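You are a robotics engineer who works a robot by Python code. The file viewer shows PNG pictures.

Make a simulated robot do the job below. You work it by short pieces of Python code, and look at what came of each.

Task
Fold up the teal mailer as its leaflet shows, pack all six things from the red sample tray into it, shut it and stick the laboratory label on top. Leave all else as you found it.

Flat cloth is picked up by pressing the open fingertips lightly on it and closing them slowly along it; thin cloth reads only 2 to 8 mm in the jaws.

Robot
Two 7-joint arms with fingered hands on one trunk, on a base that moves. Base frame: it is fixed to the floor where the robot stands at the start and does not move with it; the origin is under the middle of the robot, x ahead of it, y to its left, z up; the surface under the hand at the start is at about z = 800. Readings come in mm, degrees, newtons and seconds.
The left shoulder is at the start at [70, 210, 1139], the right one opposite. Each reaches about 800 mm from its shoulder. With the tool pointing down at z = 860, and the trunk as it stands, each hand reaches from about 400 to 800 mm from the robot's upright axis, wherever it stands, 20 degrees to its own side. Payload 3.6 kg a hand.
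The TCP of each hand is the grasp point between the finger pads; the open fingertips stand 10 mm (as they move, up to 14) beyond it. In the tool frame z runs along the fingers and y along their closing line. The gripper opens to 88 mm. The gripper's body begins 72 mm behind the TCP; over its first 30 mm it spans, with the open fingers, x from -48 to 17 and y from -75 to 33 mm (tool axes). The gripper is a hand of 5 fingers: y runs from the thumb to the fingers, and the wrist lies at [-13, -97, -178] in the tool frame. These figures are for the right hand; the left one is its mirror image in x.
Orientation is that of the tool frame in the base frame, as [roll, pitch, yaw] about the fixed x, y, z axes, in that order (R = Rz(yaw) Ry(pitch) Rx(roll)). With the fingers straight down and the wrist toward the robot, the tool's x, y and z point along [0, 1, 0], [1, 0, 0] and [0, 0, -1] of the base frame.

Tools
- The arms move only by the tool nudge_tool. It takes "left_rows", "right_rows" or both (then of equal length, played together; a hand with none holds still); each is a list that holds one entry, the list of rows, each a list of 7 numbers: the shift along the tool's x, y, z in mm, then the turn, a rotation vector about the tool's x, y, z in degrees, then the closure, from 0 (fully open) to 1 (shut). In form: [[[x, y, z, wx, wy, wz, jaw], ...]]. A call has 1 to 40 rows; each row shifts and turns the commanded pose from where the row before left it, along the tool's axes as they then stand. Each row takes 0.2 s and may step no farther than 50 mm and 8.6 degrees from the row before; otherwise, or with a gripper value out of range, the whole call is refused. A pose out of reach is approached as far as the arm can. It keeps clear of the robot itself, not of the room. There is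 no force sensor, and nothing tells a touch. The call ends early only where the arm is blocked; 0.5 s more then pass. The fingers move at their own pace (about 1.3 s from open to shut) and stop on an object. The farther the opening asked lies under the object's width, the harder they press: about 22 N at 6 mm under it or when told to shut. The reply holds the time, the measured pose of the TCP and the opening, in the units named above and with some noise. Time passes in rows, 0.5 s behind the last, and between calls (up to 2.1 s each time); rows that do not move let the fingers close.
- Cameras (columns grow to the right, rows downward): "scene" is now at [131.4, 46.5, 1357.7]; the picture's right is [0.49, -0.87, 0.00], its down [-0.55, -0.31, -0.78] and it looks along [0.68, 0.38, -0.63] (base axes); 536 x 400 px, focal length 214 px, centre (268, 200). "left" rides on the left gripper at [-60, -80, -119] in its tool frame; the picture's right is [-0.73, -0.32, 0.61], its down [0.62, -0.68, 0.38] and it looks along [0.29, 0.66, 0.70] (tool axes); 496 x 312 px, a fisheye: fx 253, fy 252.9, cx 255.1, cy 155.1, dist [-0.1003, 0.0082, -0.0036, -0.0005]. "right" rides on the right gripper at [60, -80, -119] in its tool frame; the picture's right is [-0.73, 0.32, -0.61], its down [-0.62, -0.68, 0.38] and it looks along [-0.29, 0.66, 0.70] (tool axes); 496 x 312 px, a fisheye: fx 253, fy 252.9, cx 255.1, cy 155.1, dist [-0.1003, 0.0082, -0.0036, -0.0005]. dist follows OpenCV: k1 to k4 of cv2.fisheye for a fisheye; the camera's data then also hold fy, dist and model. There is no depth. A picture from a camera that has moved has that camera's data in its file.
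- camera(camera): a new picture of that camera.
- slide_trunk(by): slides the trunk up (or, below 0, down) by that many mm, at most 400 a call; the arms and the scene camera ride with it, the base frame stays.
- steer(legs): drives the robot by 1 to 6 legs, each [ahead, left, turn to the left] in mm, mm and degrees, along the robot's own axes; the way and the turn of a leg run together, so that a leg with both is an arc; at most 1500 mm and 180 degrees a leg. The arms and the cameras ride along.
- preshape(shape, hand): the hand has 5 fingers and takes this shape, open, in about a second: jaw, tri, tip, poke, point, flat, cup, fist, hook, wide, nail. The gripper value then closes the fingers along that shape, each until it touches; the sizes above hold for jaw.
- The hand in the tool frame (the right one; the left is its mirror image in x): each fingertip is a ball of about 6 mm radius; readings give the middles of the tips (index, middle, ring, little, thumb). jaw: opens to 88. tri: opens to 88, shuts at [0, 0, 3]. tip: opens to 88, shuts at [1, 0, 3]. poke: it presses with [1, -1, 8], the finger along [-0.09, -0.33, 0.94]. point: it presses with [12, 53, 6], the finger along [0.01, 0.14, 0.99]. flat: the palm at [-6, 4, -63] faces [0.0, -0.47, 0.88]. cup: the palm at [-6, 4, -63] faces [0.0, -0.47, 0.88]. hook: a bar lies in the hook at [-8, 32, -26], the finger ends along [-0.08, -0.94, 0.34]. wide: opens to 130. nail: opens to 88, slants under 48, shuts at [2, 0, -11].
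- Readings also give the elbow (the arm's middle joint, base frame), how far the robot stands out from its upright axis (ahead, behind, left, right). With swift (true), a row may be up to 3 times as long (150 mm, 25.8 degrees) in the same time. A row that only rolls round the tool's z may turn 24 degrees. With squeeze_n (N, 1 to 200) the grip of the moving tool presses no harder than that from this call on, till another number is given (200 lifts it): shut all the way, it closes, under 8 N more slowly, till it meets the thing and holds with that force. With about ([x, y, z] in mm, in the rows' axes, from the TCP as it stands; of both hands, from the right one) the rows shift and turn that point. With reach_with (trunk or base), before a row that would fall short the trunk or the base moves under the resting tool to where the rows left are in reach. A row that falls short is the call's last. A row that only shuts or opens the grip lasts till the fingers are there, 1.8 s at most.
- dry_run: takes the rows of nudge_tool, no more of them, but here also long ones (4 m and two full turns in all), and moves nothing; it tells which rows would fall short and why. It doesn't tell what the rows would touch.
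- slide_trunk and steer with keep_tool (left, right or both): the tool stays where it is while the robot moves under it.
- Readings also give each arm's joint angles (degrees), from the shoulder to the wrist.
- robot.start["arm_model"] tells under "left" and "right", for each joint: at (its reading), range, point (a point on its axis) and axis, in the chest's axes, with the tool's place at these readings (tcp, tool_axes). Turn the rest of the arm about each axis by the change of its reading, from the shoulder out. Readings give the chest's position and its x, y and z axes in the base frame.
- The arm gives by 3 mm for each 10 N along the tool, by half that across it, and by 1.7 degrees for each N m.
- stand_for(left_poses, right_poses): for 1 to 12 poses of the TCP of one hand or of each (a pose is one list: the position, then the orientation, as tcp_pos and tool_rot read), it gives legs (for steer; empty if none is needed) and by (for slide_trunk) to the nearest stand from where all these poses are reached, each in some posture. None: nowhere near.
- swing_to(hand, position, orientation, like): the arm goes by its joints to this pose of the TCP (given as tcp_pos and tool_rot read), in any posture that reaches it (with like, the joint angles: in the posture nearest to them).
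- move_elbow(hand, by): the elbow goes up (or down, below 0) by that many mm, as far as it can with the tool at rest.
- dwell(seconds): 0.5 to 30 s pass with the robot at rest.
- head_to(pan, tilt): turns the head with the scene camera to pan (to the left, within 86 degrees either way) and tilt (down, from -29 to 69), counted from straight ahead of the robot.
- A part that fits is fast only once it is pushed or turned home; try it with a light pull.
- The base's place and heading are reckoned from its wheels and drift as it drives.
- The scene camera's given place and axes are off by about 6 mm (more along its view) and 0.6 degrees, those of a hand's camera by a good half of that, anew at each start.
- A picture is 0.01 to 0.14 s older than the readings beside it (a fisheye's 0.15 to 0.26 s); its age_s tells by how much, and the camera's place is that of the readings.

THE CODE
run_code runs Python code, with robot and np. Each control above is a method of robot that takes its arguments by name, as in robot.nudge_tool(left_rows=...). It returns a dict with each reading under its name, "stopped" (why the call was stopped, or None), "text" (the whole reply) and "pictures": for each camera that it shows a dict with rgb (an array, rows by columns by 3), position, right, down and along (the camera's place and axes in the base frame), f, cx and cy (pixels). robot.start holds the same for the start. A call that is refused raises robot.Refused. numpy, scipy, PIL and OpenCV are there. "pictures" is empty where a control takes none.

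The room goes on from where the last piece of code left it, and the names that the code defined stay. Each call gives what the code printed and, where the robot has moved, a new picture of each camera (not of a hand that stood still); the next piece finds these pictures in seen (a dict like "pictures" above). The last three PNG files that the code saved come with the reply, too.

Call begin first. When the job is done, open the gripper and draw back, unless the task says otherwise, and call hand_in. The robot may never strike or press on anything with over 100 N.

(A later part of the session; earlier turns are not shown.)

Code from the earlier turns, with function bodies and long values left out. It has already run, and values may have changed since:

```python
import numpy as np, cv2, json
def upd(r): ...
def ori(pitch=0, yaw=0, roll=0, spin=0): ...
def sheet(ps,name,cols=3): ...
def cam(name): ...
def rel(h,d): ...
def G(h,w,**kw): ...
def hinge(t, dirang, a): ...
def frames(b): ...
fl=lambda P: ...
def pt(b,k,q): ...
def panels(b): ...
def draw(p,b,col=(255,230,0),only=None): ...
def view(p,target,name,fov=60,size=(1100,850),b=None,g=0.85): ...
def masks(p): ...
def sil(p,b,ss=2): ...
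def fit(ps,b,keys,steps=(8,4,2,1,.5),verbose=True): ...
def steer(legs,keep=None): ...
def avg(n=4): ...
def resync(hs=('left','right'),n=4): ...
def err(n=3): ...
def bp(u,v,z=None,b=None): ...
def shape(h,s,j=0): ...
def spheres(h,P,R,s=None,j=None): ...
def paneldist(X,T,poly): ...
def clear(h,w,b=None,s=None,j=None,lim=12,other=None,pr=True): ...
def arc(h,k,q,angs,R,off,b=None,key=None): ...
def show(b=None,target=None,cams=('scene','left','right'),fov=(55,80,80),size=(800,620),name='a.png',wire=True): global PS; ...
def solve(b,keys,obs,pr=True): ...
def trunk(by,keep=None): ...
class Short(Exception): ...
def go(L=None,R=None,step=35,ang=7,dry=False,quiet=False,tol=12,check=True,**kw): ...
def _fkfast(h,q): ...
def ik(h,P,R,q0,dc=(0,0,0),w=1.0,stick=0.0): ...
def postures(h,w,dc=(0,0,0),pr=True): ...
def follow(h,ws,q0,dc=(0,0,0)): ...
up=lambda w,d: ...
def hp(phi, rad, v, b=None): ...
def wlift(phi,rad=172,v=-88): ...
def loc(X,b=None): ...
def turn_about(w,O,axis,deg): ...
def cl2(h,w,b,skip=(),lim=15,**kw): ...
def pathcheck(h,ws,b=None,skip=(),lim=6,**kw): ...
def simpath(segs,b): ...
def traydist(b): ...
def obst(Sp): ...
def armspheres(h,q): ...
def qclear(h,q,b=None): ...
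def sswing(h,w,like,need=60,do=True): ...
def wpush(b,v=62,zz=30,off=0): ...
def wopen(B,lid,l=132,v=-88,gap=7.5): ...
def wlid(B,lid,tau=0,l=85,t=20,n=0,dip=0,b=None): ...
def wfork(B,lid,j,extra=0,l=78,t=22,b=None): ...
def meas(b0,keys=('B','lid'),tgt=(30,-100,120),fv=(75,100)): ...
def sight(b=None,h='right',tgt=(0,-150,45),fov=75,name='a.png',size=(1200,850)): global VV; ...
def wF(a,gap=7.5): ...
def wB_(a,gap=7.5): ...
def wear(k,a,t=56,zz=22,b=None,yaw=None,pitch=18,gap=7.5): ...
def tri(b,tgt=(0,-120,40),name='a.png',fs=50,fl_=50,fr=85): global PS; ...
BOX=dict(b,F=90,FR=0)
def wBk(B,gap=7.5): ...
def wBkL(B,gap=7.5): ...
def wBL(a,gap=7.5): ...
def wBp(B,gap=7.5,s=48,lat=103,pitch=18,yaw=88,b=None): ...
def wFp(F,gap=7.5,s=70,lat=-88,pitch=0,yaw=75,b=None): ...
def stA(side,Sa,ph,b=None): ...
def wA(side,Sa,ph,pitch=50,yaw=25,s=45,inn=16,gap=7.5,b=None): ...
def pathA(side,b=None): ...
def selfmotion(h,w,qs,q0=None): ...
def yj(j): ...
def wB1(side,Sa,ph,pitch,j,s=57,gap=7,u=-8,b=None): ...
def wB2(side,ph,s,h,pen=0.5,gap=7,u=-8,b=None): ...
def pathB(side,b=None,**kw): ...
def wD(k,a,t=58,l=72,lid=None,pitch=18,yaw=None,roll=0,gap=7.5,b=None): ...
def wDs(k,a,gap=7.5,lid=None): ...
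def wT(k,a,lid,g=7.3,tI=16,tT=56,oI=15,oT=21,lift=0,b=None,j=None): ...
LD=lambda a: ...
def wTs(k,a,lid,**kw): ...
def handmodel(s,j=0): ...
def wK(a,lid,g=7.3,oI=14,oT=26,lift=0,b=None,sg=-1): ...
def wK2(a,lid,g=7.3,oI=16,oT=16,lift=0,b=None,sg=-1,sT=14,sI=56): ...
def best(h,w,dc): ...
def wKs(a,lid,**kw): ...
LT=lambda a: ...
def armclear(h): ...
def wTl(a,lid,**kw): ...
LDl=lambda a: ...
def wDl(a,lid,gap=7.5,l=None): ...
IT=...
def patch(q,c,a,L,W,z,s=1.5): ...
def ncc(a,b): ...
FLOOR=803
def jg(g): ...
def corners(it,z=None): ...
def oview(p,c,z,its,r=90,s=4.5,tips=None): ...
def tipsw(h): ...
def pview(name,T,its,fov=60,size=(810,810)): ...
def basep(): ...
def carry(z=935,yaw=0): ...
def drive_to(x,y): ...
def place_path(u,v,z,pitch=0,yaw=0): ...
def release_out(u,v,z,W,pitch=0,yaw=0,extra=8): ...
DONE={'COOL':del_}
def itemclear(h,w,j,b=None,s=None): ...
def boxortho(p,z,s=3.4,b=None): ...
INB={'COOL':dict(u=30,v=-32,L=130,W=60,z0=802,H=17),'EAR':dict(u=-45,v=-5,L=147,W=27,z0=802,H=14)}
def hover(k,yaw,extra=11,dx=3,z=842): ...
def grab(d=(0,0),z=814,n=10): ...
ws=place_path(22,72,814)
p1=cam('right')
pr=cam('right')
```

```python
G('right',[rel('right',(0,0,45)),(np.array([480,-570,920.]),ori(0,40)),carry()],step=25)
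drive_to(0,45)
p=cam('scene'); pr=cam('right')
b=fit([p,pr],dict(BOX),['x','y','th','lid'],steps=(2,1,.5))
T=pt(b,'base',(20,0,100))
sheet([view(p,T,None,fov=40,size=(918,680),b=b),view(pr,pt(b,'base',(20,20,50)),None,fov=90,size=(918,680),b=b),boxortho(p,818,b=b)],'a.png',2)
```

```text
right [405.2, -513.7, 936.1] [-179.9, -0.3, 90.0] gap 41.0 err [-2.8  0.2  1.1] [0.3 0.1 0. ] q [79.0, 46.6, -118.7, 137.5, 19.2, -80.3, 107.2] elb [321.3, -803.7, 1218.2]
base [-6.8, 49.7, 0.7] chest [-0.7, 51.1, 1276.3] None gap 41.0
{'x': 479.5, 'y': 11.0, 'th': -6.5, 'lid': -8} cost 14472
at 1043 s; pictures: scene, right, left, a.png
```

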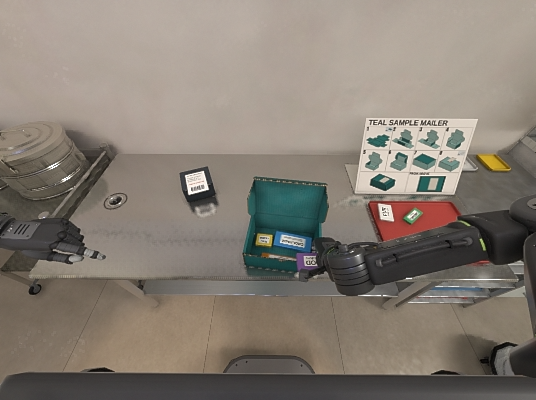

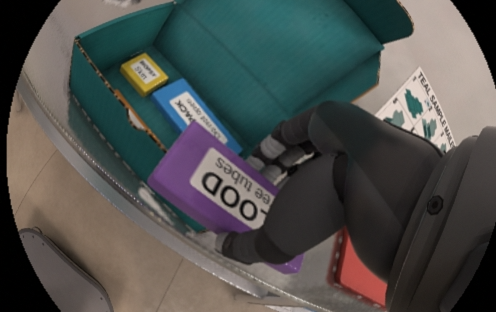

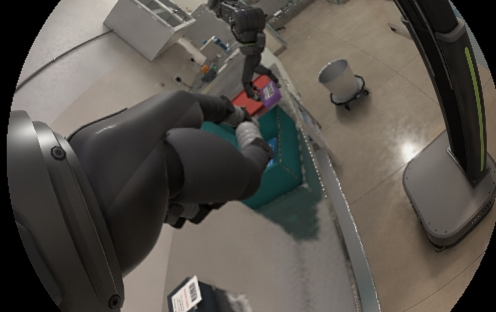

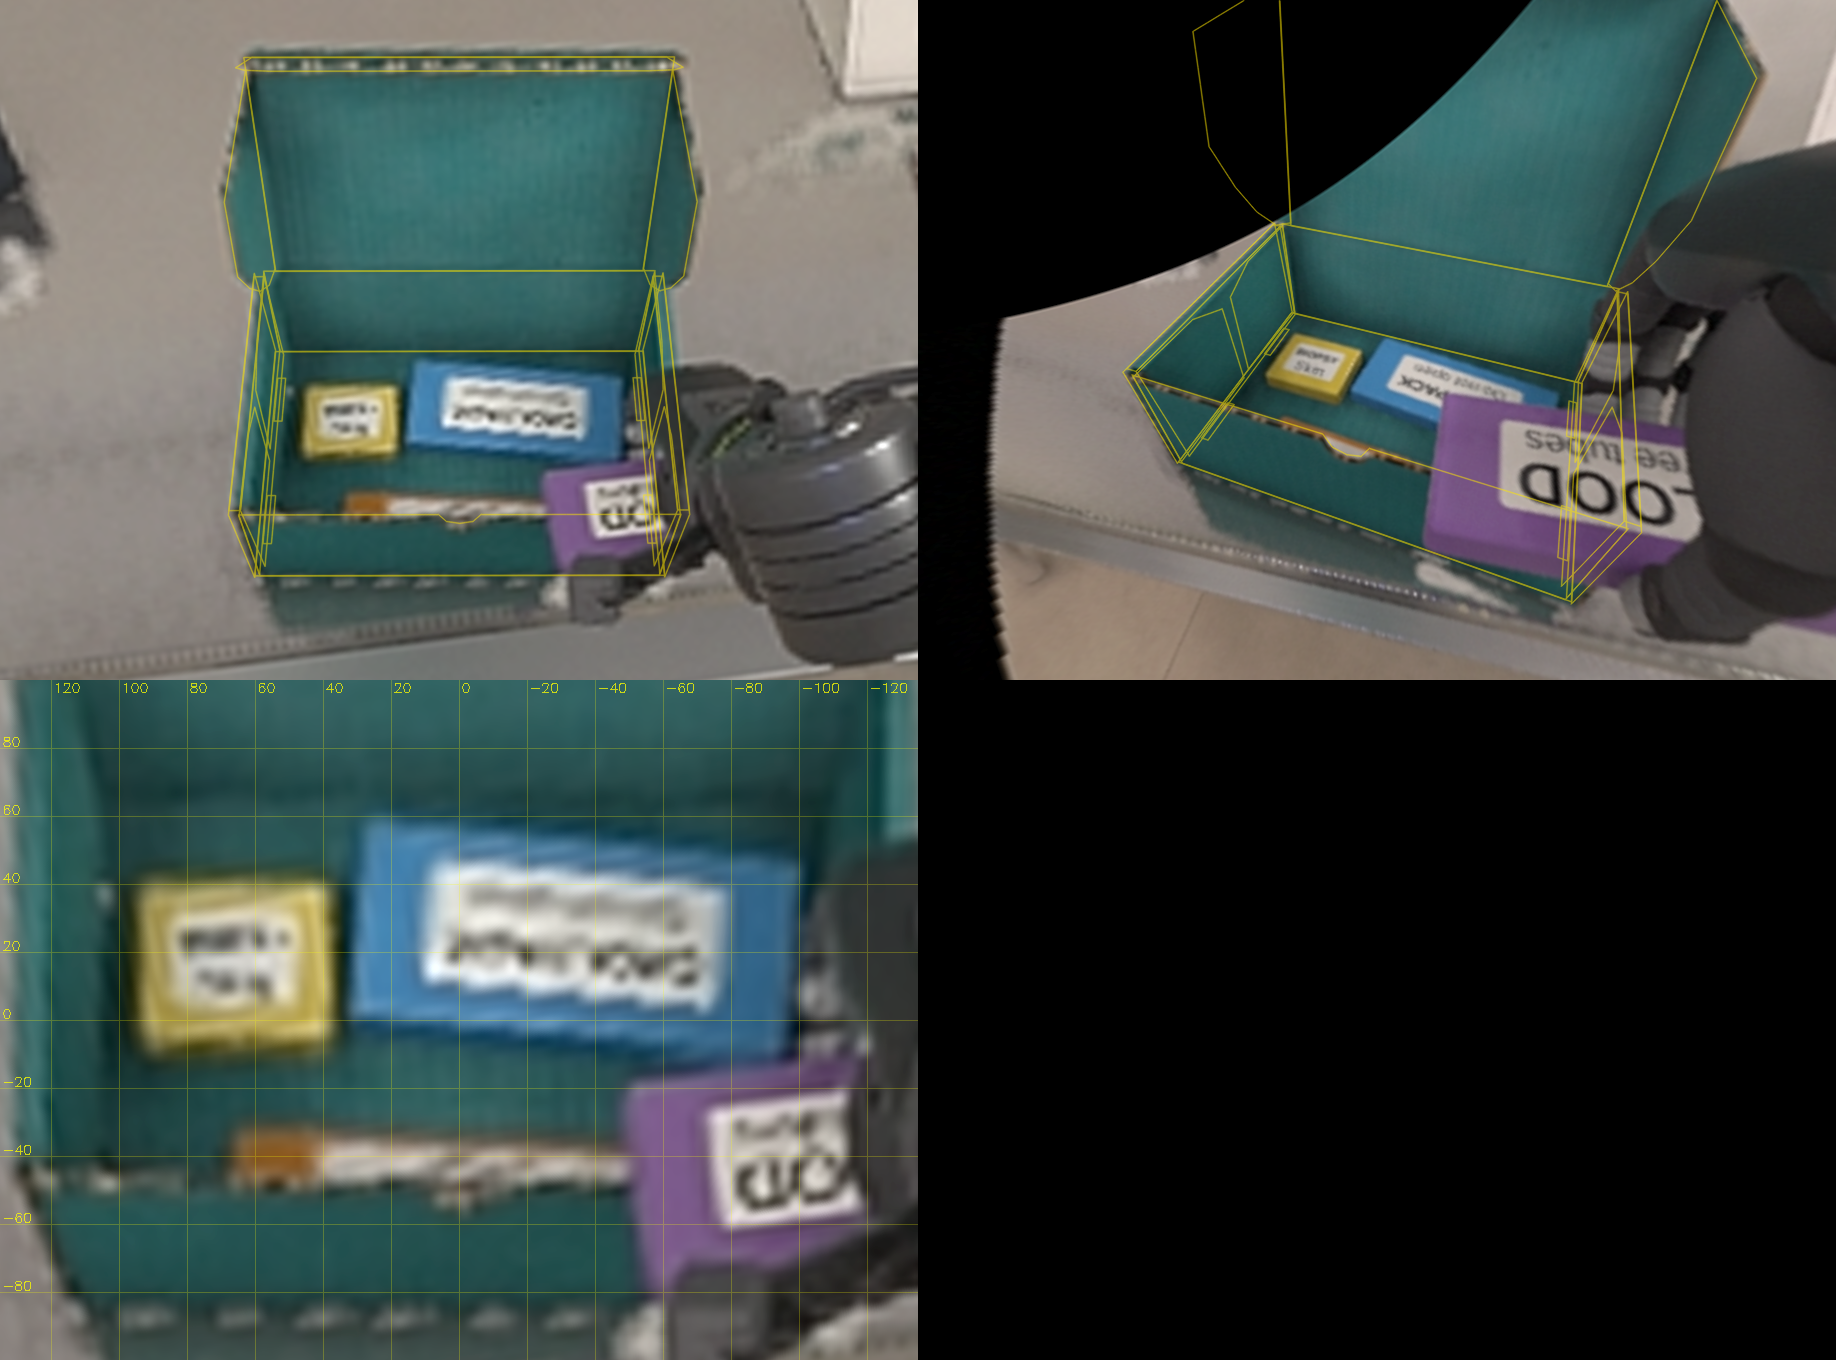

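```python
BOX.update(x=478,y=10,th=-6.6,lid=-9)
ws=place_path(21,-41,833)
pathcheck('right',ws,BOX,lim=6,j=jg(44))
G('right',ws,step=18)
p1=cam('right')
release_out(21,-41,833.5,44,extra=7)
pr=cam('right')
sheet([view(p1,pt(BOX,'base',(20,-30,30)),None,fov=80,size=(918,680),b=BOX),boxortho(pr,838)],'a.png',2)
```

```text
right path 15 steps; worst []
right [494.5, -34.7, 843.3] [-179.9, 0.3, 83.4] gap 41.5 err [ 0.4 -1.6  0.3] [-0.3  0.1 -0. ] q [74.2, 26.9, -118.8, 99.3, 25.6, -65.3, 110.0] elb [338.5, -271.0, 1182.9]
right [494.9, -33.4, 832.5] [-179.9, 0.2, 83.5] gap 41.5 err [ 0.8 -0.3 -1. ] [-0.2  0.1  0.1] q [72.9, 26.2, -118.8, 97.5, 24.7, -64.5, 110.2] elb [336.6, -270.2, 1174.0]
gap 50.7
right [458.0, -29.2, 924.0] [180.0, 0.3, 83.4] gap 50.7 err [-0.4 -0.2 -1. ] [-0.3  0.   0. ] q [84.4, 30.9, -118.0, 117.3, 32.3, -75.9, 112.0] elb [340.9, -294.8, 1233.6]
at 1052 s; pictures: scene, right, a.png
```

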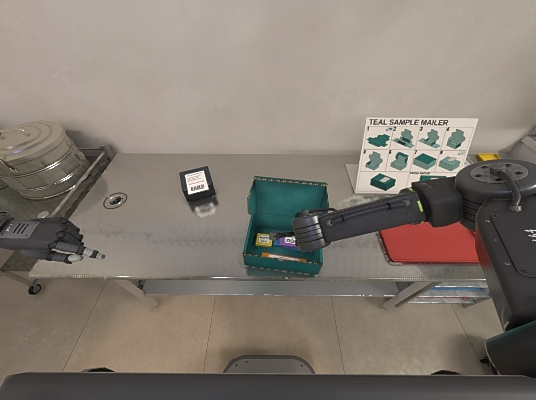

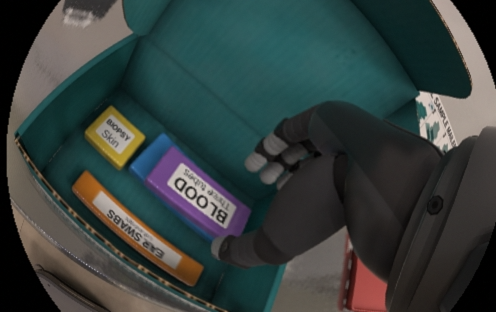

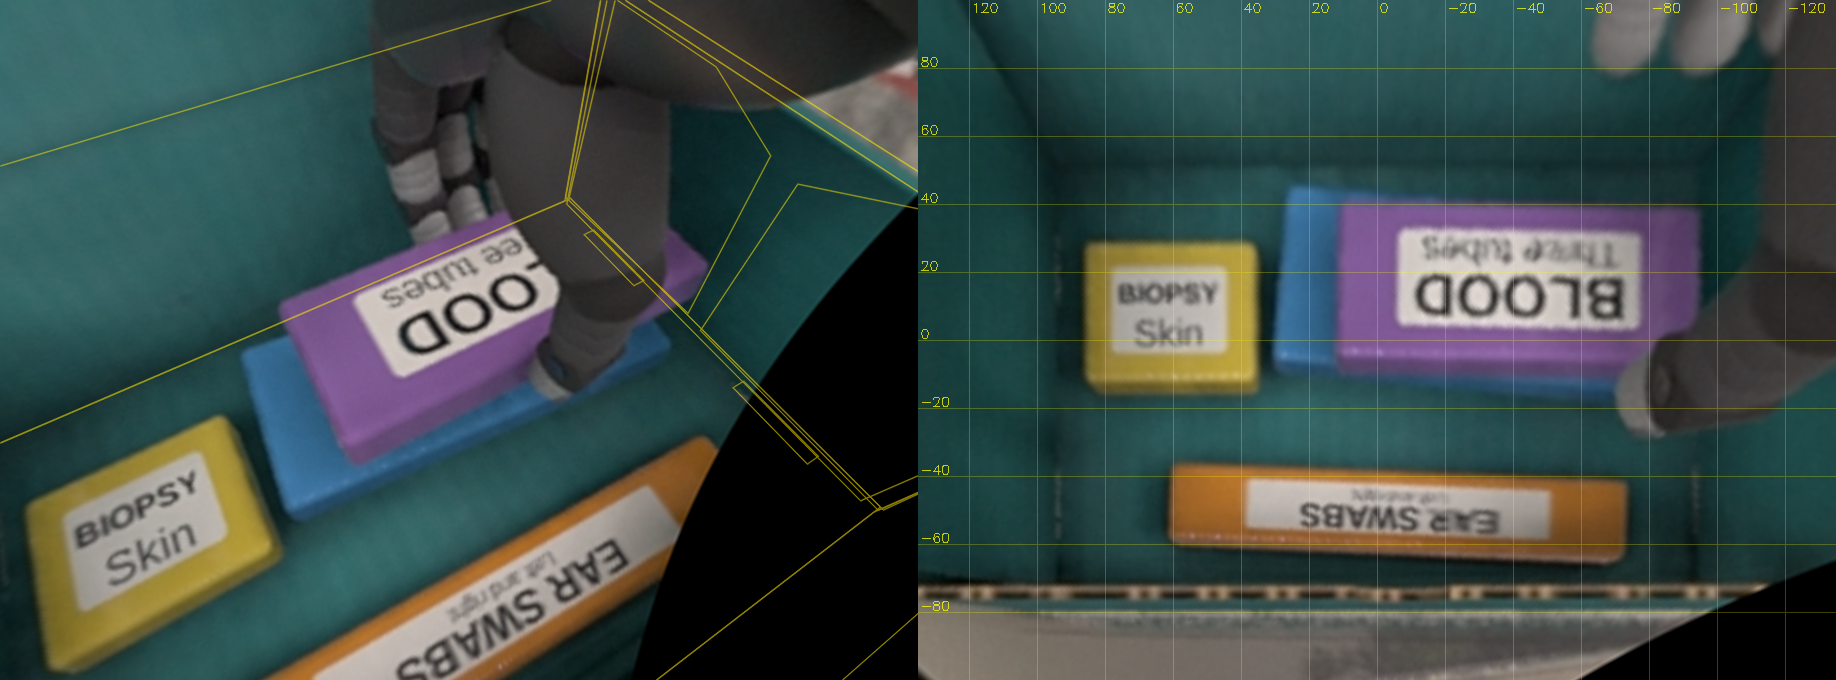

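```python
INB['BLOOD']=dict(u=19,v=-42,L=108,W=45,z0=819,H=20); DONE['BLOOD']=IT.pop('BLOOD')
G('right',[(np.array([420,-50,935.]),ori(0,-3)),carry()],step=30)
drive_to(35,-280)
it=IT['FUR']; R=ori(0,80); P=np.array([*it['c'],842])+3*R[:,0]
ws=[(np.array([490,-420,920.]),ori(0,40)),(P+[0,0,45],R,jg(60)),(P,R)]
G('right',ws+[(P-[0,0,29],R)],dry=True)
print(obst(spheres('right',P-[0,0,28],R,'jaw',jg(60))[0]))
```

```text
right [408.8, -79.0, 935.5] [179.8, -0.1, 89.8] gap 50.7 err [0.8 1.3 0.5] [ 0.1 -0.2 -0.2] q [87.6, 43.6, -125.0, 131.6, 23.5, -73.3, 110.2] elb [307.8, -351.9, 1247.4]
base [39.0, -289.3, -0.0] chest [40.1, -286.0, 1275.6] None gap 50.7
15 rows: ['every row is in reach']
{'leaflet': np.float64(42.29964064332603), 'tray': np.float64(-7.0), 'dispenser': np.float64(636.2241543741437), 'wall': np.float64(305.29964064332603), 'table': np.float64(4.5)}
at 1057 s; pictures: scene, right, left
```

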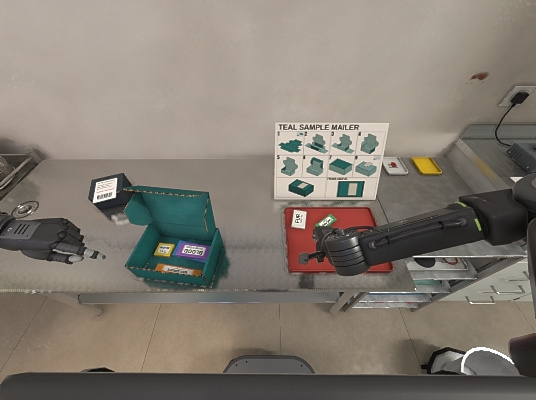

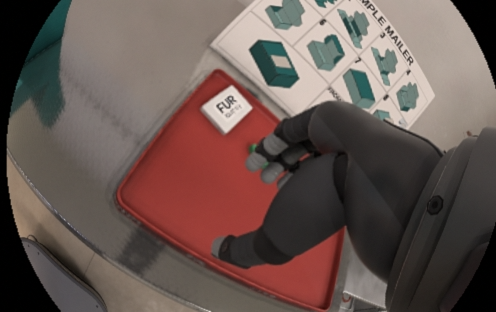

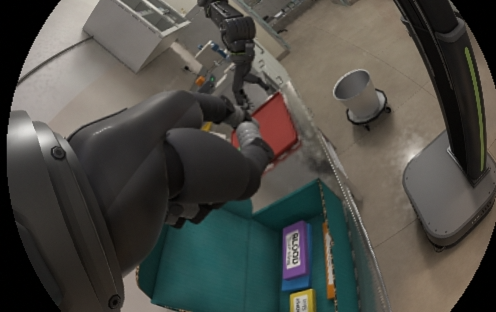

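```python
G('right',ws,step=28)
upd(robot.dwell(seconds=0.5)); p=cam('right'); print(tipsw('right').round(1),armclear('right'))
sheet([oview(p,it['c'],FLOOR+it['H'],IT.values(),tips=tipsw('right')),pview('scene',(*it['c'],820),IT.values(),fov=28)],'a.png',2)
```

```text
right [624.9, -406.1, 841.0] [179.7, -0.2, 169.9] gap 60.6 err [ 0.9  0.4 -1. ] [ 0.3  0.1 -0.1] q [63.5, 22.9, -91.3, 45.8, 120.6, -48.8, -77.6] elb [368.9, -589.9, 1145.7]
[[ 626.8 -370.1  837.5]
 [ 641.  -373.2  837.8]
 [ 653.4 -374.   840.5]
 [ 666.3 -374.9  851.8]
 [ 617.8 -442.6  837.8]] {'leaflet': 64, 'tray': 143, 'table': 171}
at 1061 s; pictures: scene, right, a.png
```

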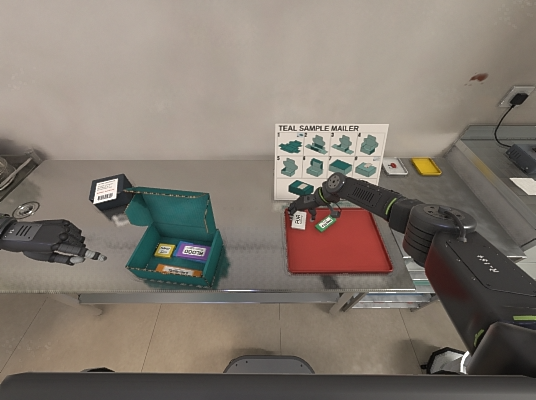

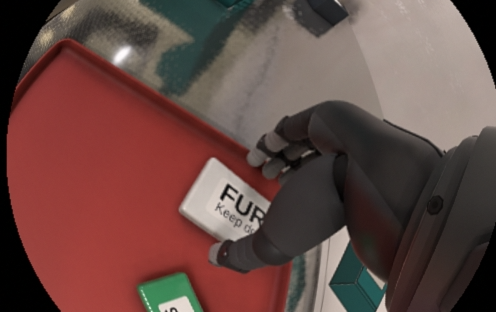

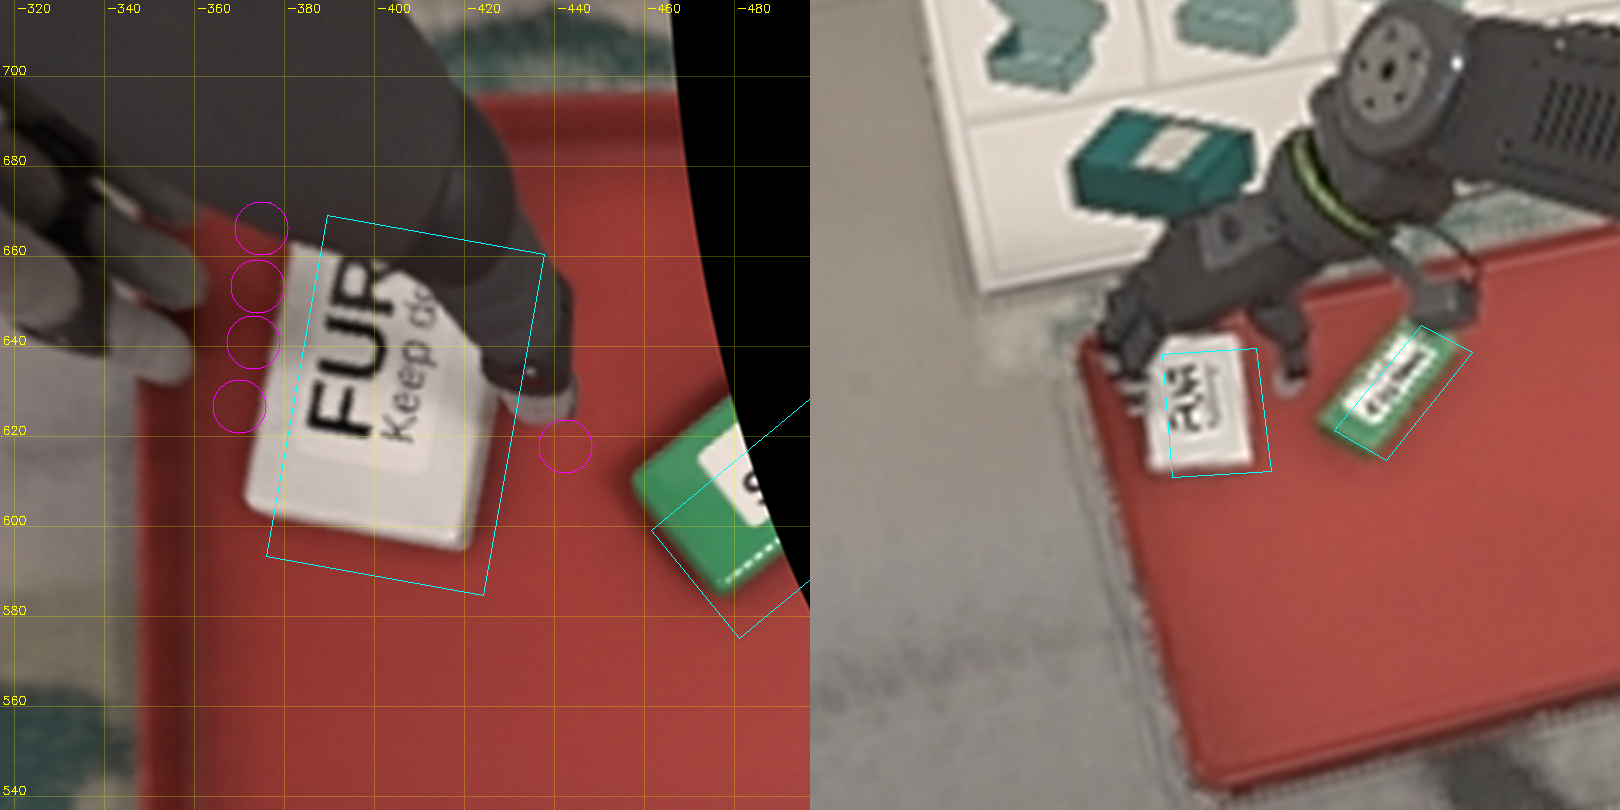

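```python
for k in IT: IT[k]['c']=(IT[k]['c'][0]+10.5,IT[k]['c'][1]+4.5)
G('right',[rel('right',(9.5,4,-8))],step=10)
upd(robot.dwell(seconds=0.5)); p=cam('right'); print(tipsw('right').round(1))
sheet([oview(p,it['c'],FLOOR+it['H'],IT.values(),tips=tipsw('right')),pview('scene',(*it['c'],820),IT.values(),fov=28)],'a.png',2)
G('right',[rel('right',(0,0,-10)),rel('right',(0,0,-21))],step=5,dry=True)
```

```text
right [633.5, -403.1, 833.9] [179.7, -0.2, 169.8] gap 60.6 err [-0.  -0.6 -0.1] [ 0.3  0.1 -0.2] q [63.6, 19.7, -90.2, 39.9, 121.5, -50.9, -80.1] elb [374.5, -573.2, 1140.8]
[[ 635.4 -366.8  830.5]
 [ 649.6 -369.9  830.8]
 [ 662.  -370.7  833.5]
 [ 674.9 -371.6  844.8]
 [ 626.4 -439.3  830.8]]
5 rows: ['every row is in reach']
at 1062 s; pictures: scene, right, a.png
```

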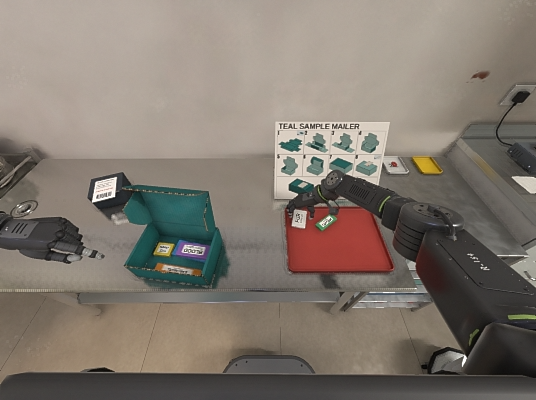

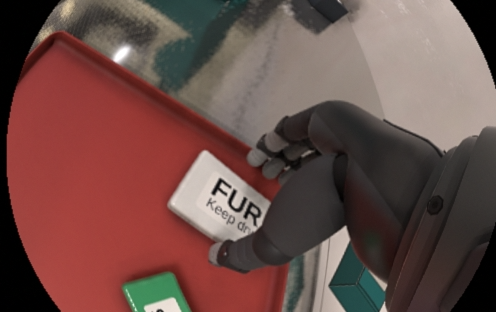

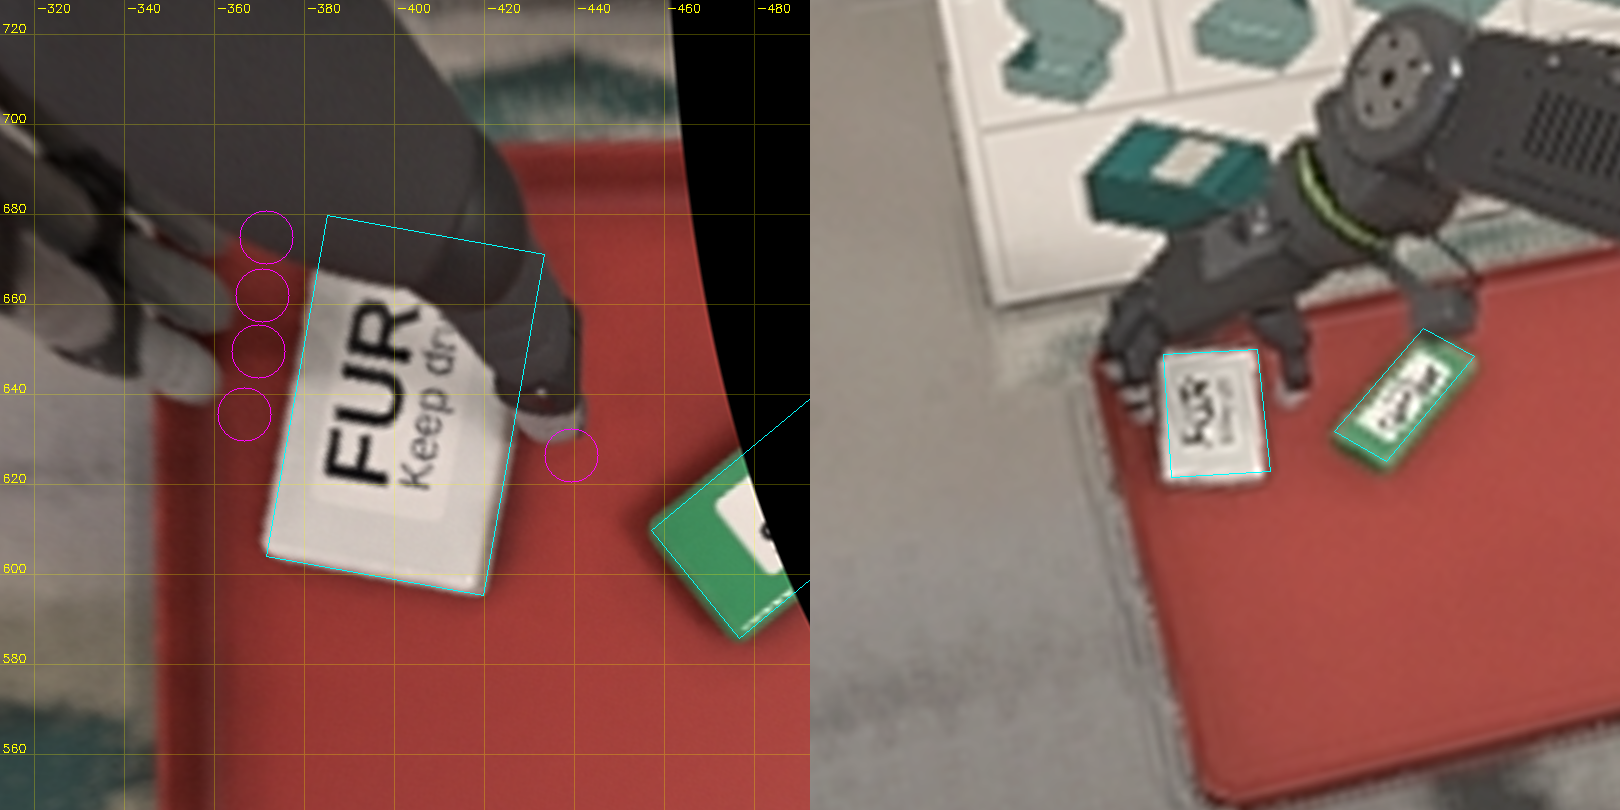

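```python
grab(d=(0.5,1.3),z=813,n=9)
```

```text
right [633.7, -403.1, 813.4] [179.7, -0.1, 169.9] gap 60.5 err [-0.3 -1.9  0.2] [ 0.3  0.  -0.1] q [61.2, 15.8, -88.1, 31.9, 122.3, -52.2, -85.4] elb [374.7, -552.4, 1129.2]
right [635.2, -402.8, 813.0] [179.7, -0.1, 169.9] gap 45.5 err [ 1.2 -1.6 -0.2] [ 0.3  0.  -0.1] q [61.2, 15.7, -88.1, 31.8, 122.2, -52.2, -85.4] elb [374.7, -552.0, 1126.6]
right [633.5, -402.3, 842.3] [179.8, -0.1, 169.8] gap 43.7 err [-0.5 -1.1 -0.9] [ 0.2  0.1 -0.2] q [64.1, 21.5, -89.5, 43.7, 119.2, -50.7, -77.2] elb [373.5, -583.6, 1141.7]
at 1066 s; pictures: scene, right, a.png
```

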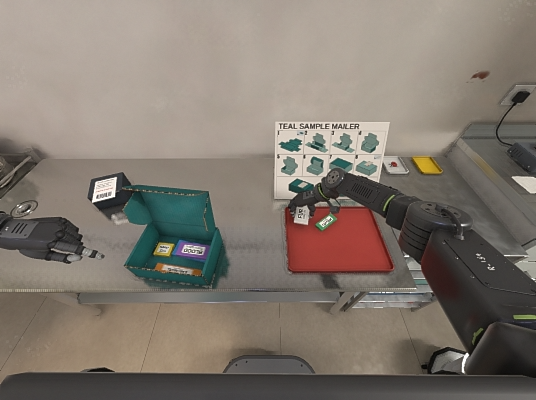

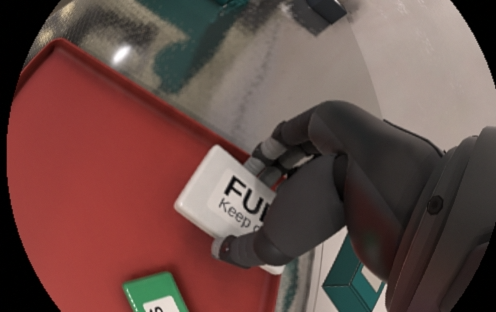

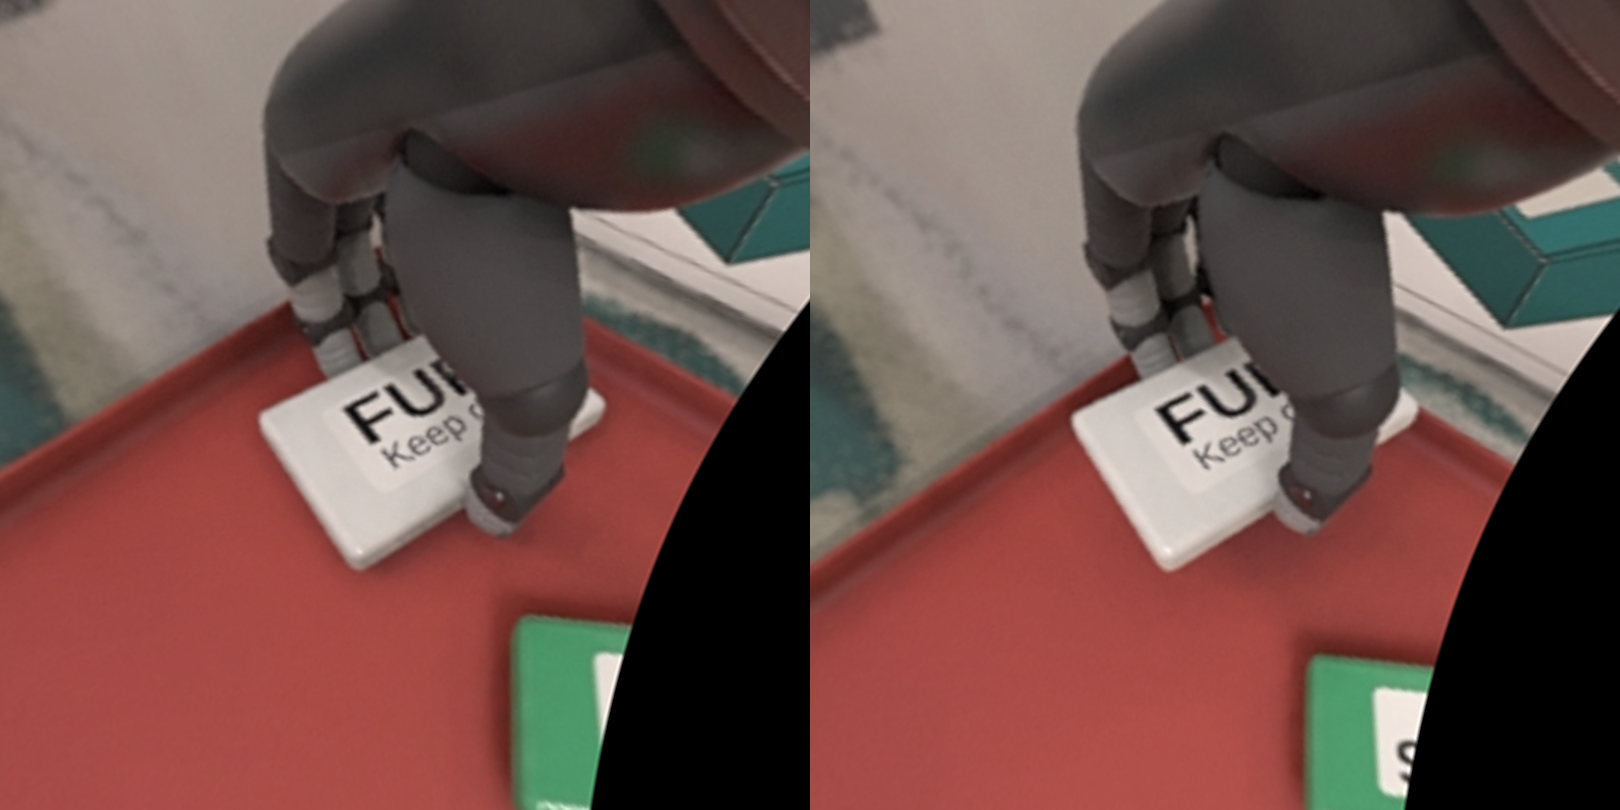

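```python
G('right',[rel('right',(-10,0,45)),(np.array([500,-420,920.]),ori(0,40)),(np.array([425,-415,935.]),ori(0,0))],step=25)
drive_to(10,130)
p=cam('scene'); pr=cam('right')
b=fit([p,pr],dict(BOX),['x','y','th','lid'],steps=(4,2,1,.5))
T=pt(b,'base',(20,0,100))
sheet([view(p,T,None,fov=40,size=(918,680),b=b),view(pr,pt(b,'base',(20,20,50)),None,fov=90,size=(918,680),b=b),boxortho(p,818,b=b)],'a.png',2)
```

```text
right [426.0, -417.3, 935.3] [-179.9, 0.1, 89.8] gap 42.8 err [ 1.  -2.3  0.3] [-0.1  0.1 -0.2] q [73.6, 48.1, -111.0, 135.4, 20.2, -80.9, 101.5] elb [318.6, -711.9, 1199.5]
base [9.4, 131.4, -0.2] chest [11.7, 135.6, 1274.3] None gap 42.8
{'x': 480, 'y': 7.5, 'th': -6.0, 'lid': -8.5} cost 11247
at 1073 s; pictures: scene, right, left, a.png
```

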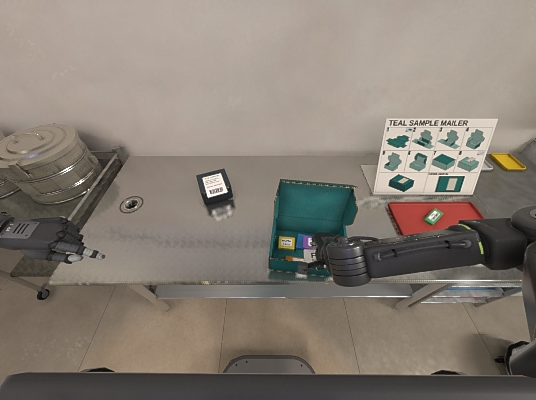

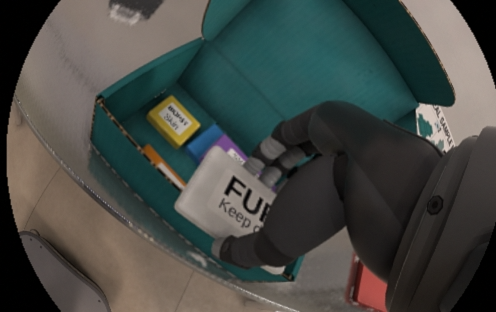

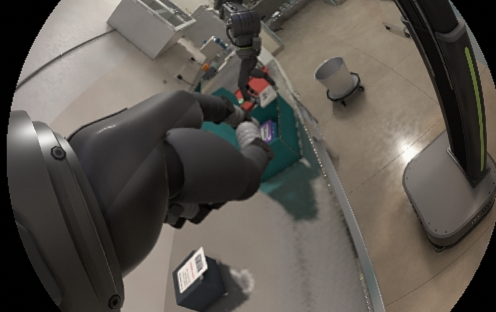

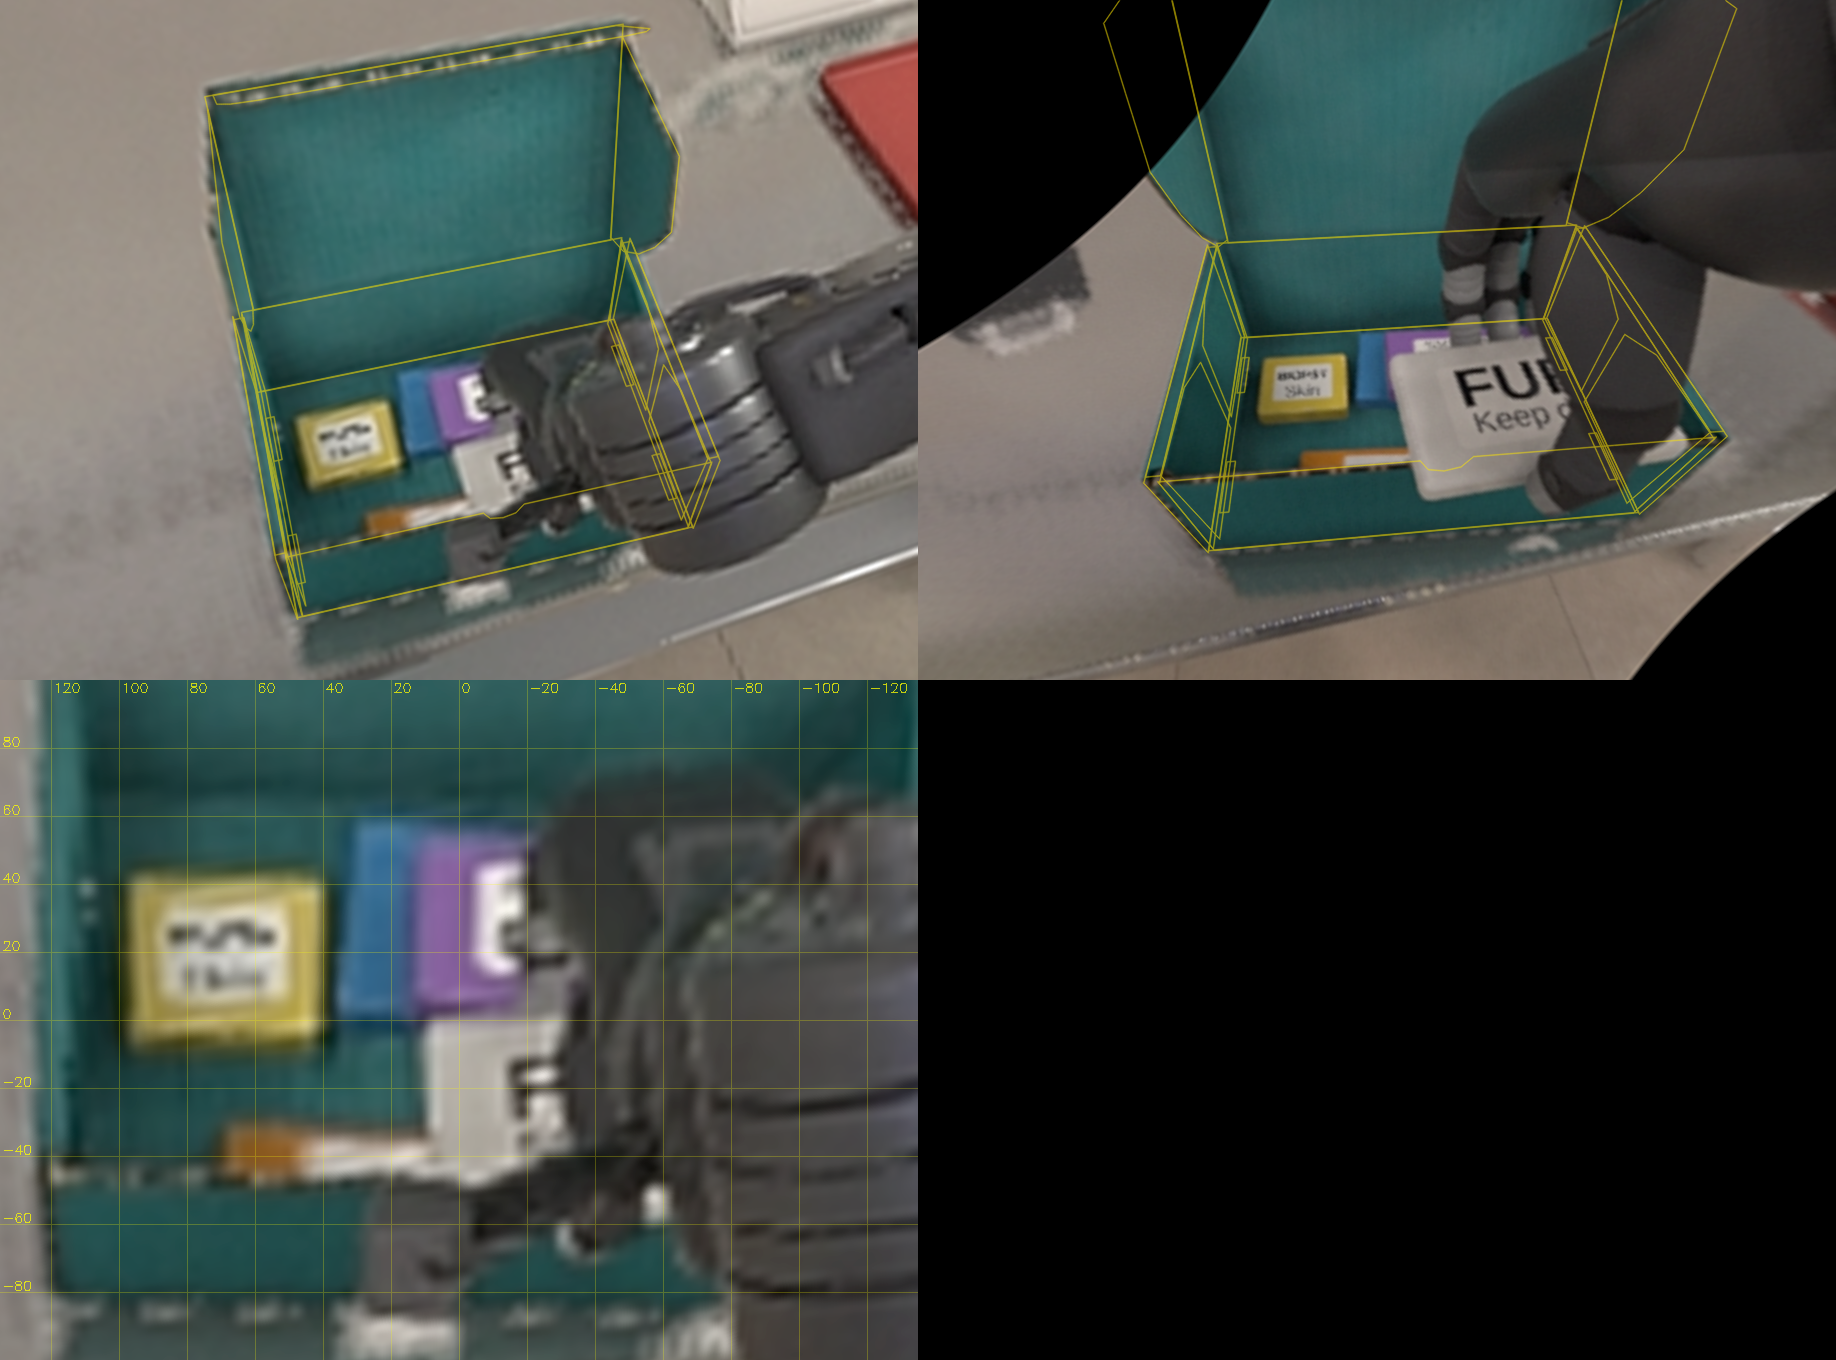

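```python
BOX.update(x=479.5,y=8,th=-6.3,lid=-9)
ws=place_path(20,61,830)
pathcheck('right',ws,BOX,lim=6,j=jg(47)); print(itemclear('right',(bp(20,61,830),ws[-1][1]),jg(55)))
G('right',ws,step=18)
p1=cam('right')
release_out(20,61,829.5,48,extra=7)
pr=cam('right')
sheet([view(p1,pt(BOX,'base',(20,50,30)),None,fov=80,size=(918,680),b=BOX),boxortho(pr,830)],'a.png',2)
```

```text
right path 15 steps; worst []
{'COOL': (5.6, 'f2'), 'EAR': (14.6, 'th'), 'BIOPSY': (7.7, 'f0'), 'BLOOD': (11.4, 'f3')}
right [505.3, 67.8, 840.9] [-179.9, 0.1, 83.6] gap 42.8 err [-0.8  1.4  0.9] [-0.1  0.1 -0.1] q [74.9, 22.5, -119.9, 97.4, 27.1, -65.4, 111.4] elb [356.9, -171.5, 1181.0]
right [505.3, 67.3, 829.4] [-179.9, 0.1, 83.6] gap 43.3 err [-0.8  0.9 -0.1] [-0.1  0.1 -0.1] q [73.4, 22.1, -120.0, 95.6, 25.9, -64.5, 111.6] elb [354.4, -171.1, 1179.5]
gap 55.2
right [471.9, 71.8, 925.0] [-180.0, 0.0, 83.6] gap 55.1 err [0.6 1.5 0. ] [ 0.   0.  -0.1] q [85.6, 26.5, -118.7, 115.8, 34.0, -76.0, 113.8] elb [365.9, -192.3, 1235.0]
at 1082 s; pictures: scene, right, a.png
```

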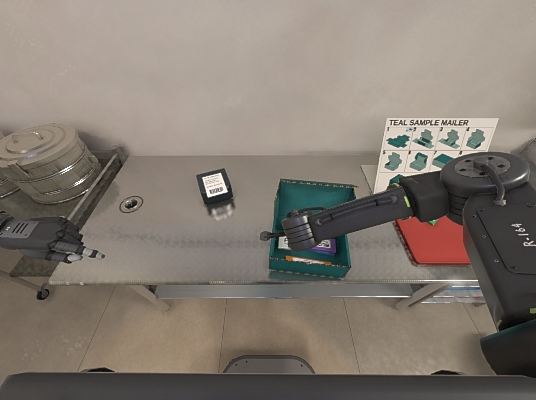

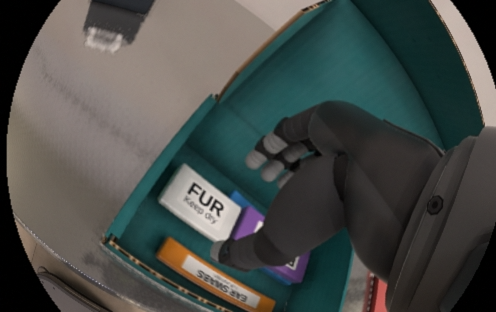

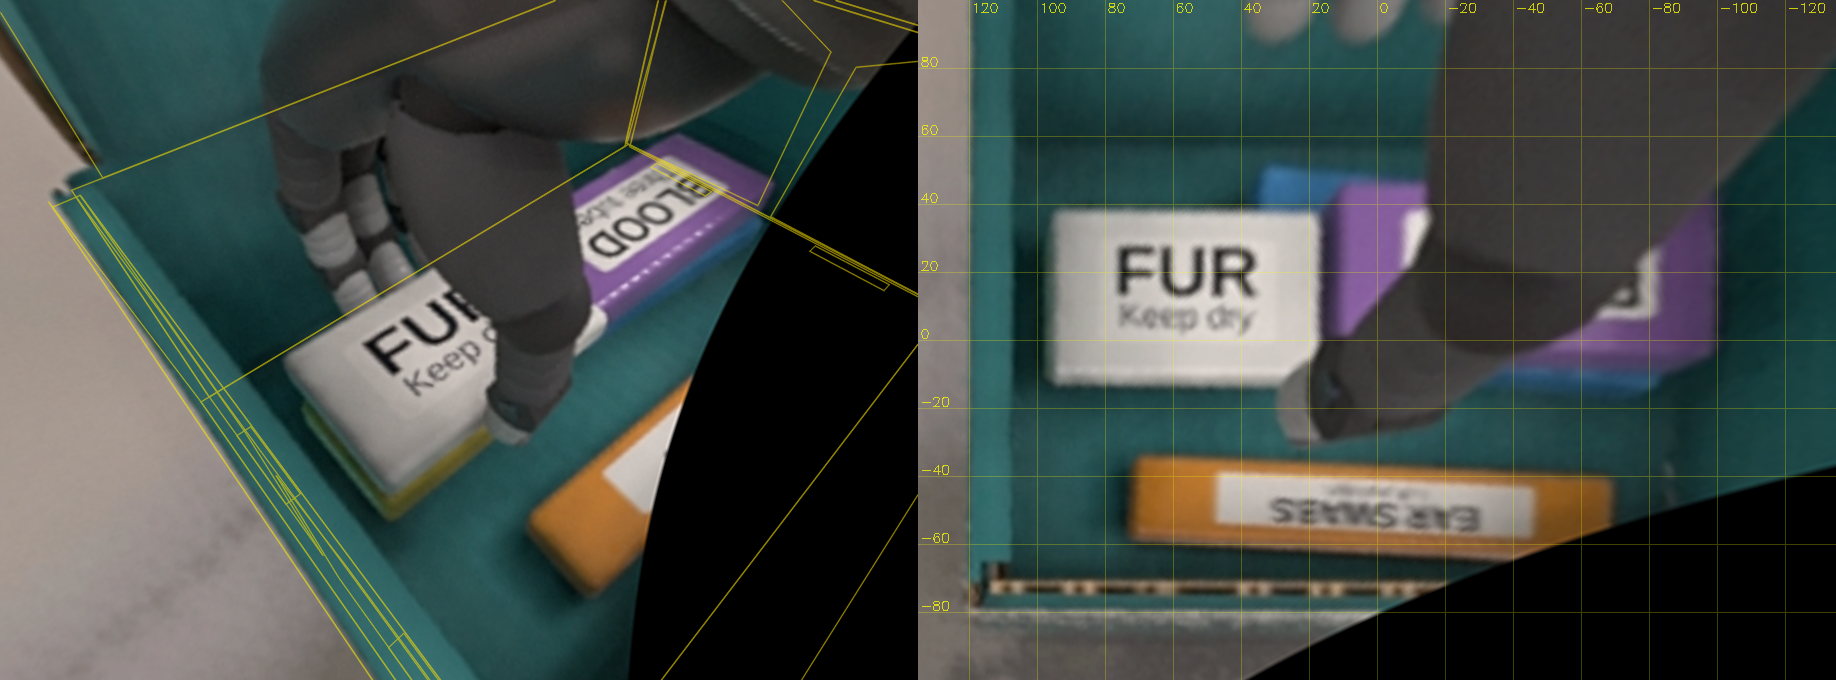

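```python
INB['FUR']=dict(u=17,v=57,L=77,W=49,z0=817,H=12); DONE['FUR']=IT.pop('FUR')
G('right',[(np.array([430,40,935.]),ori(0,-3)),(np.array([422,5,935.]),ori(0,0))],step=30)
drive_to(40,-300)
IT['SMEARS']['c']=(621,-501)
it=IT['SMEARS']; R=ori(0,39.4); P=np.array([*it['c'],842])+3*R[:,0]
ws=[(np.array([500,-460,920.]),ori(0,20)),(P+[0,0,45],R,jg(44)),(P,R)]
G('right',ws,step=28)
upd(robot.dwell(seconds=0.5)); p=cam('right'); print(tipsw('right').round(1),armclear('right'))
sheet([oview(p,it['c'],FLOOR+it['H'],IT.values(),tips=tipsw('right')),pview('scene',(*it['c'],820),IT.values(),fov=28)],'a.png',2)
```

```text
right [421.9, 5.0, 935.2] [179.7, -0.1, 90.0] gap 55.1 err [-0.1  0.   0.2] [ 0.1 -0.3 -0. ] q [88.7, 41.8, -126.2, 131.0, 23.6, -72.5, 110.9] elb [321.6, -268.3, 1256.6]
base [40.4, -296.3, -0.2] chest [43.1, -295.1, 1275.6] None gap 55.1
right [618.0, -497.1, 840.8] [-179.9, 0.0, 129.3] gap 44.3 err [-1.1  1.6 -1.2] [-0.1  0.1 -0.1] q [81.4, 36.8, -128.8, 74.1, 104.3, -9.0, -10.1] elb [362.3, -672.4, 1219.7]
[[ 636.4 -474.4  836.6]
 [ 645.7 -485.8  836.8]
 [ 654.7 -495.7  840.3]
 [ 663.3 -505.   850.5]
 [ 595.2 -514.2  837.5]] {'leaflet': 132, 'tray': 144, 'table': 172}
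at 1090 s; pictures: scene, right, left, a.png
```

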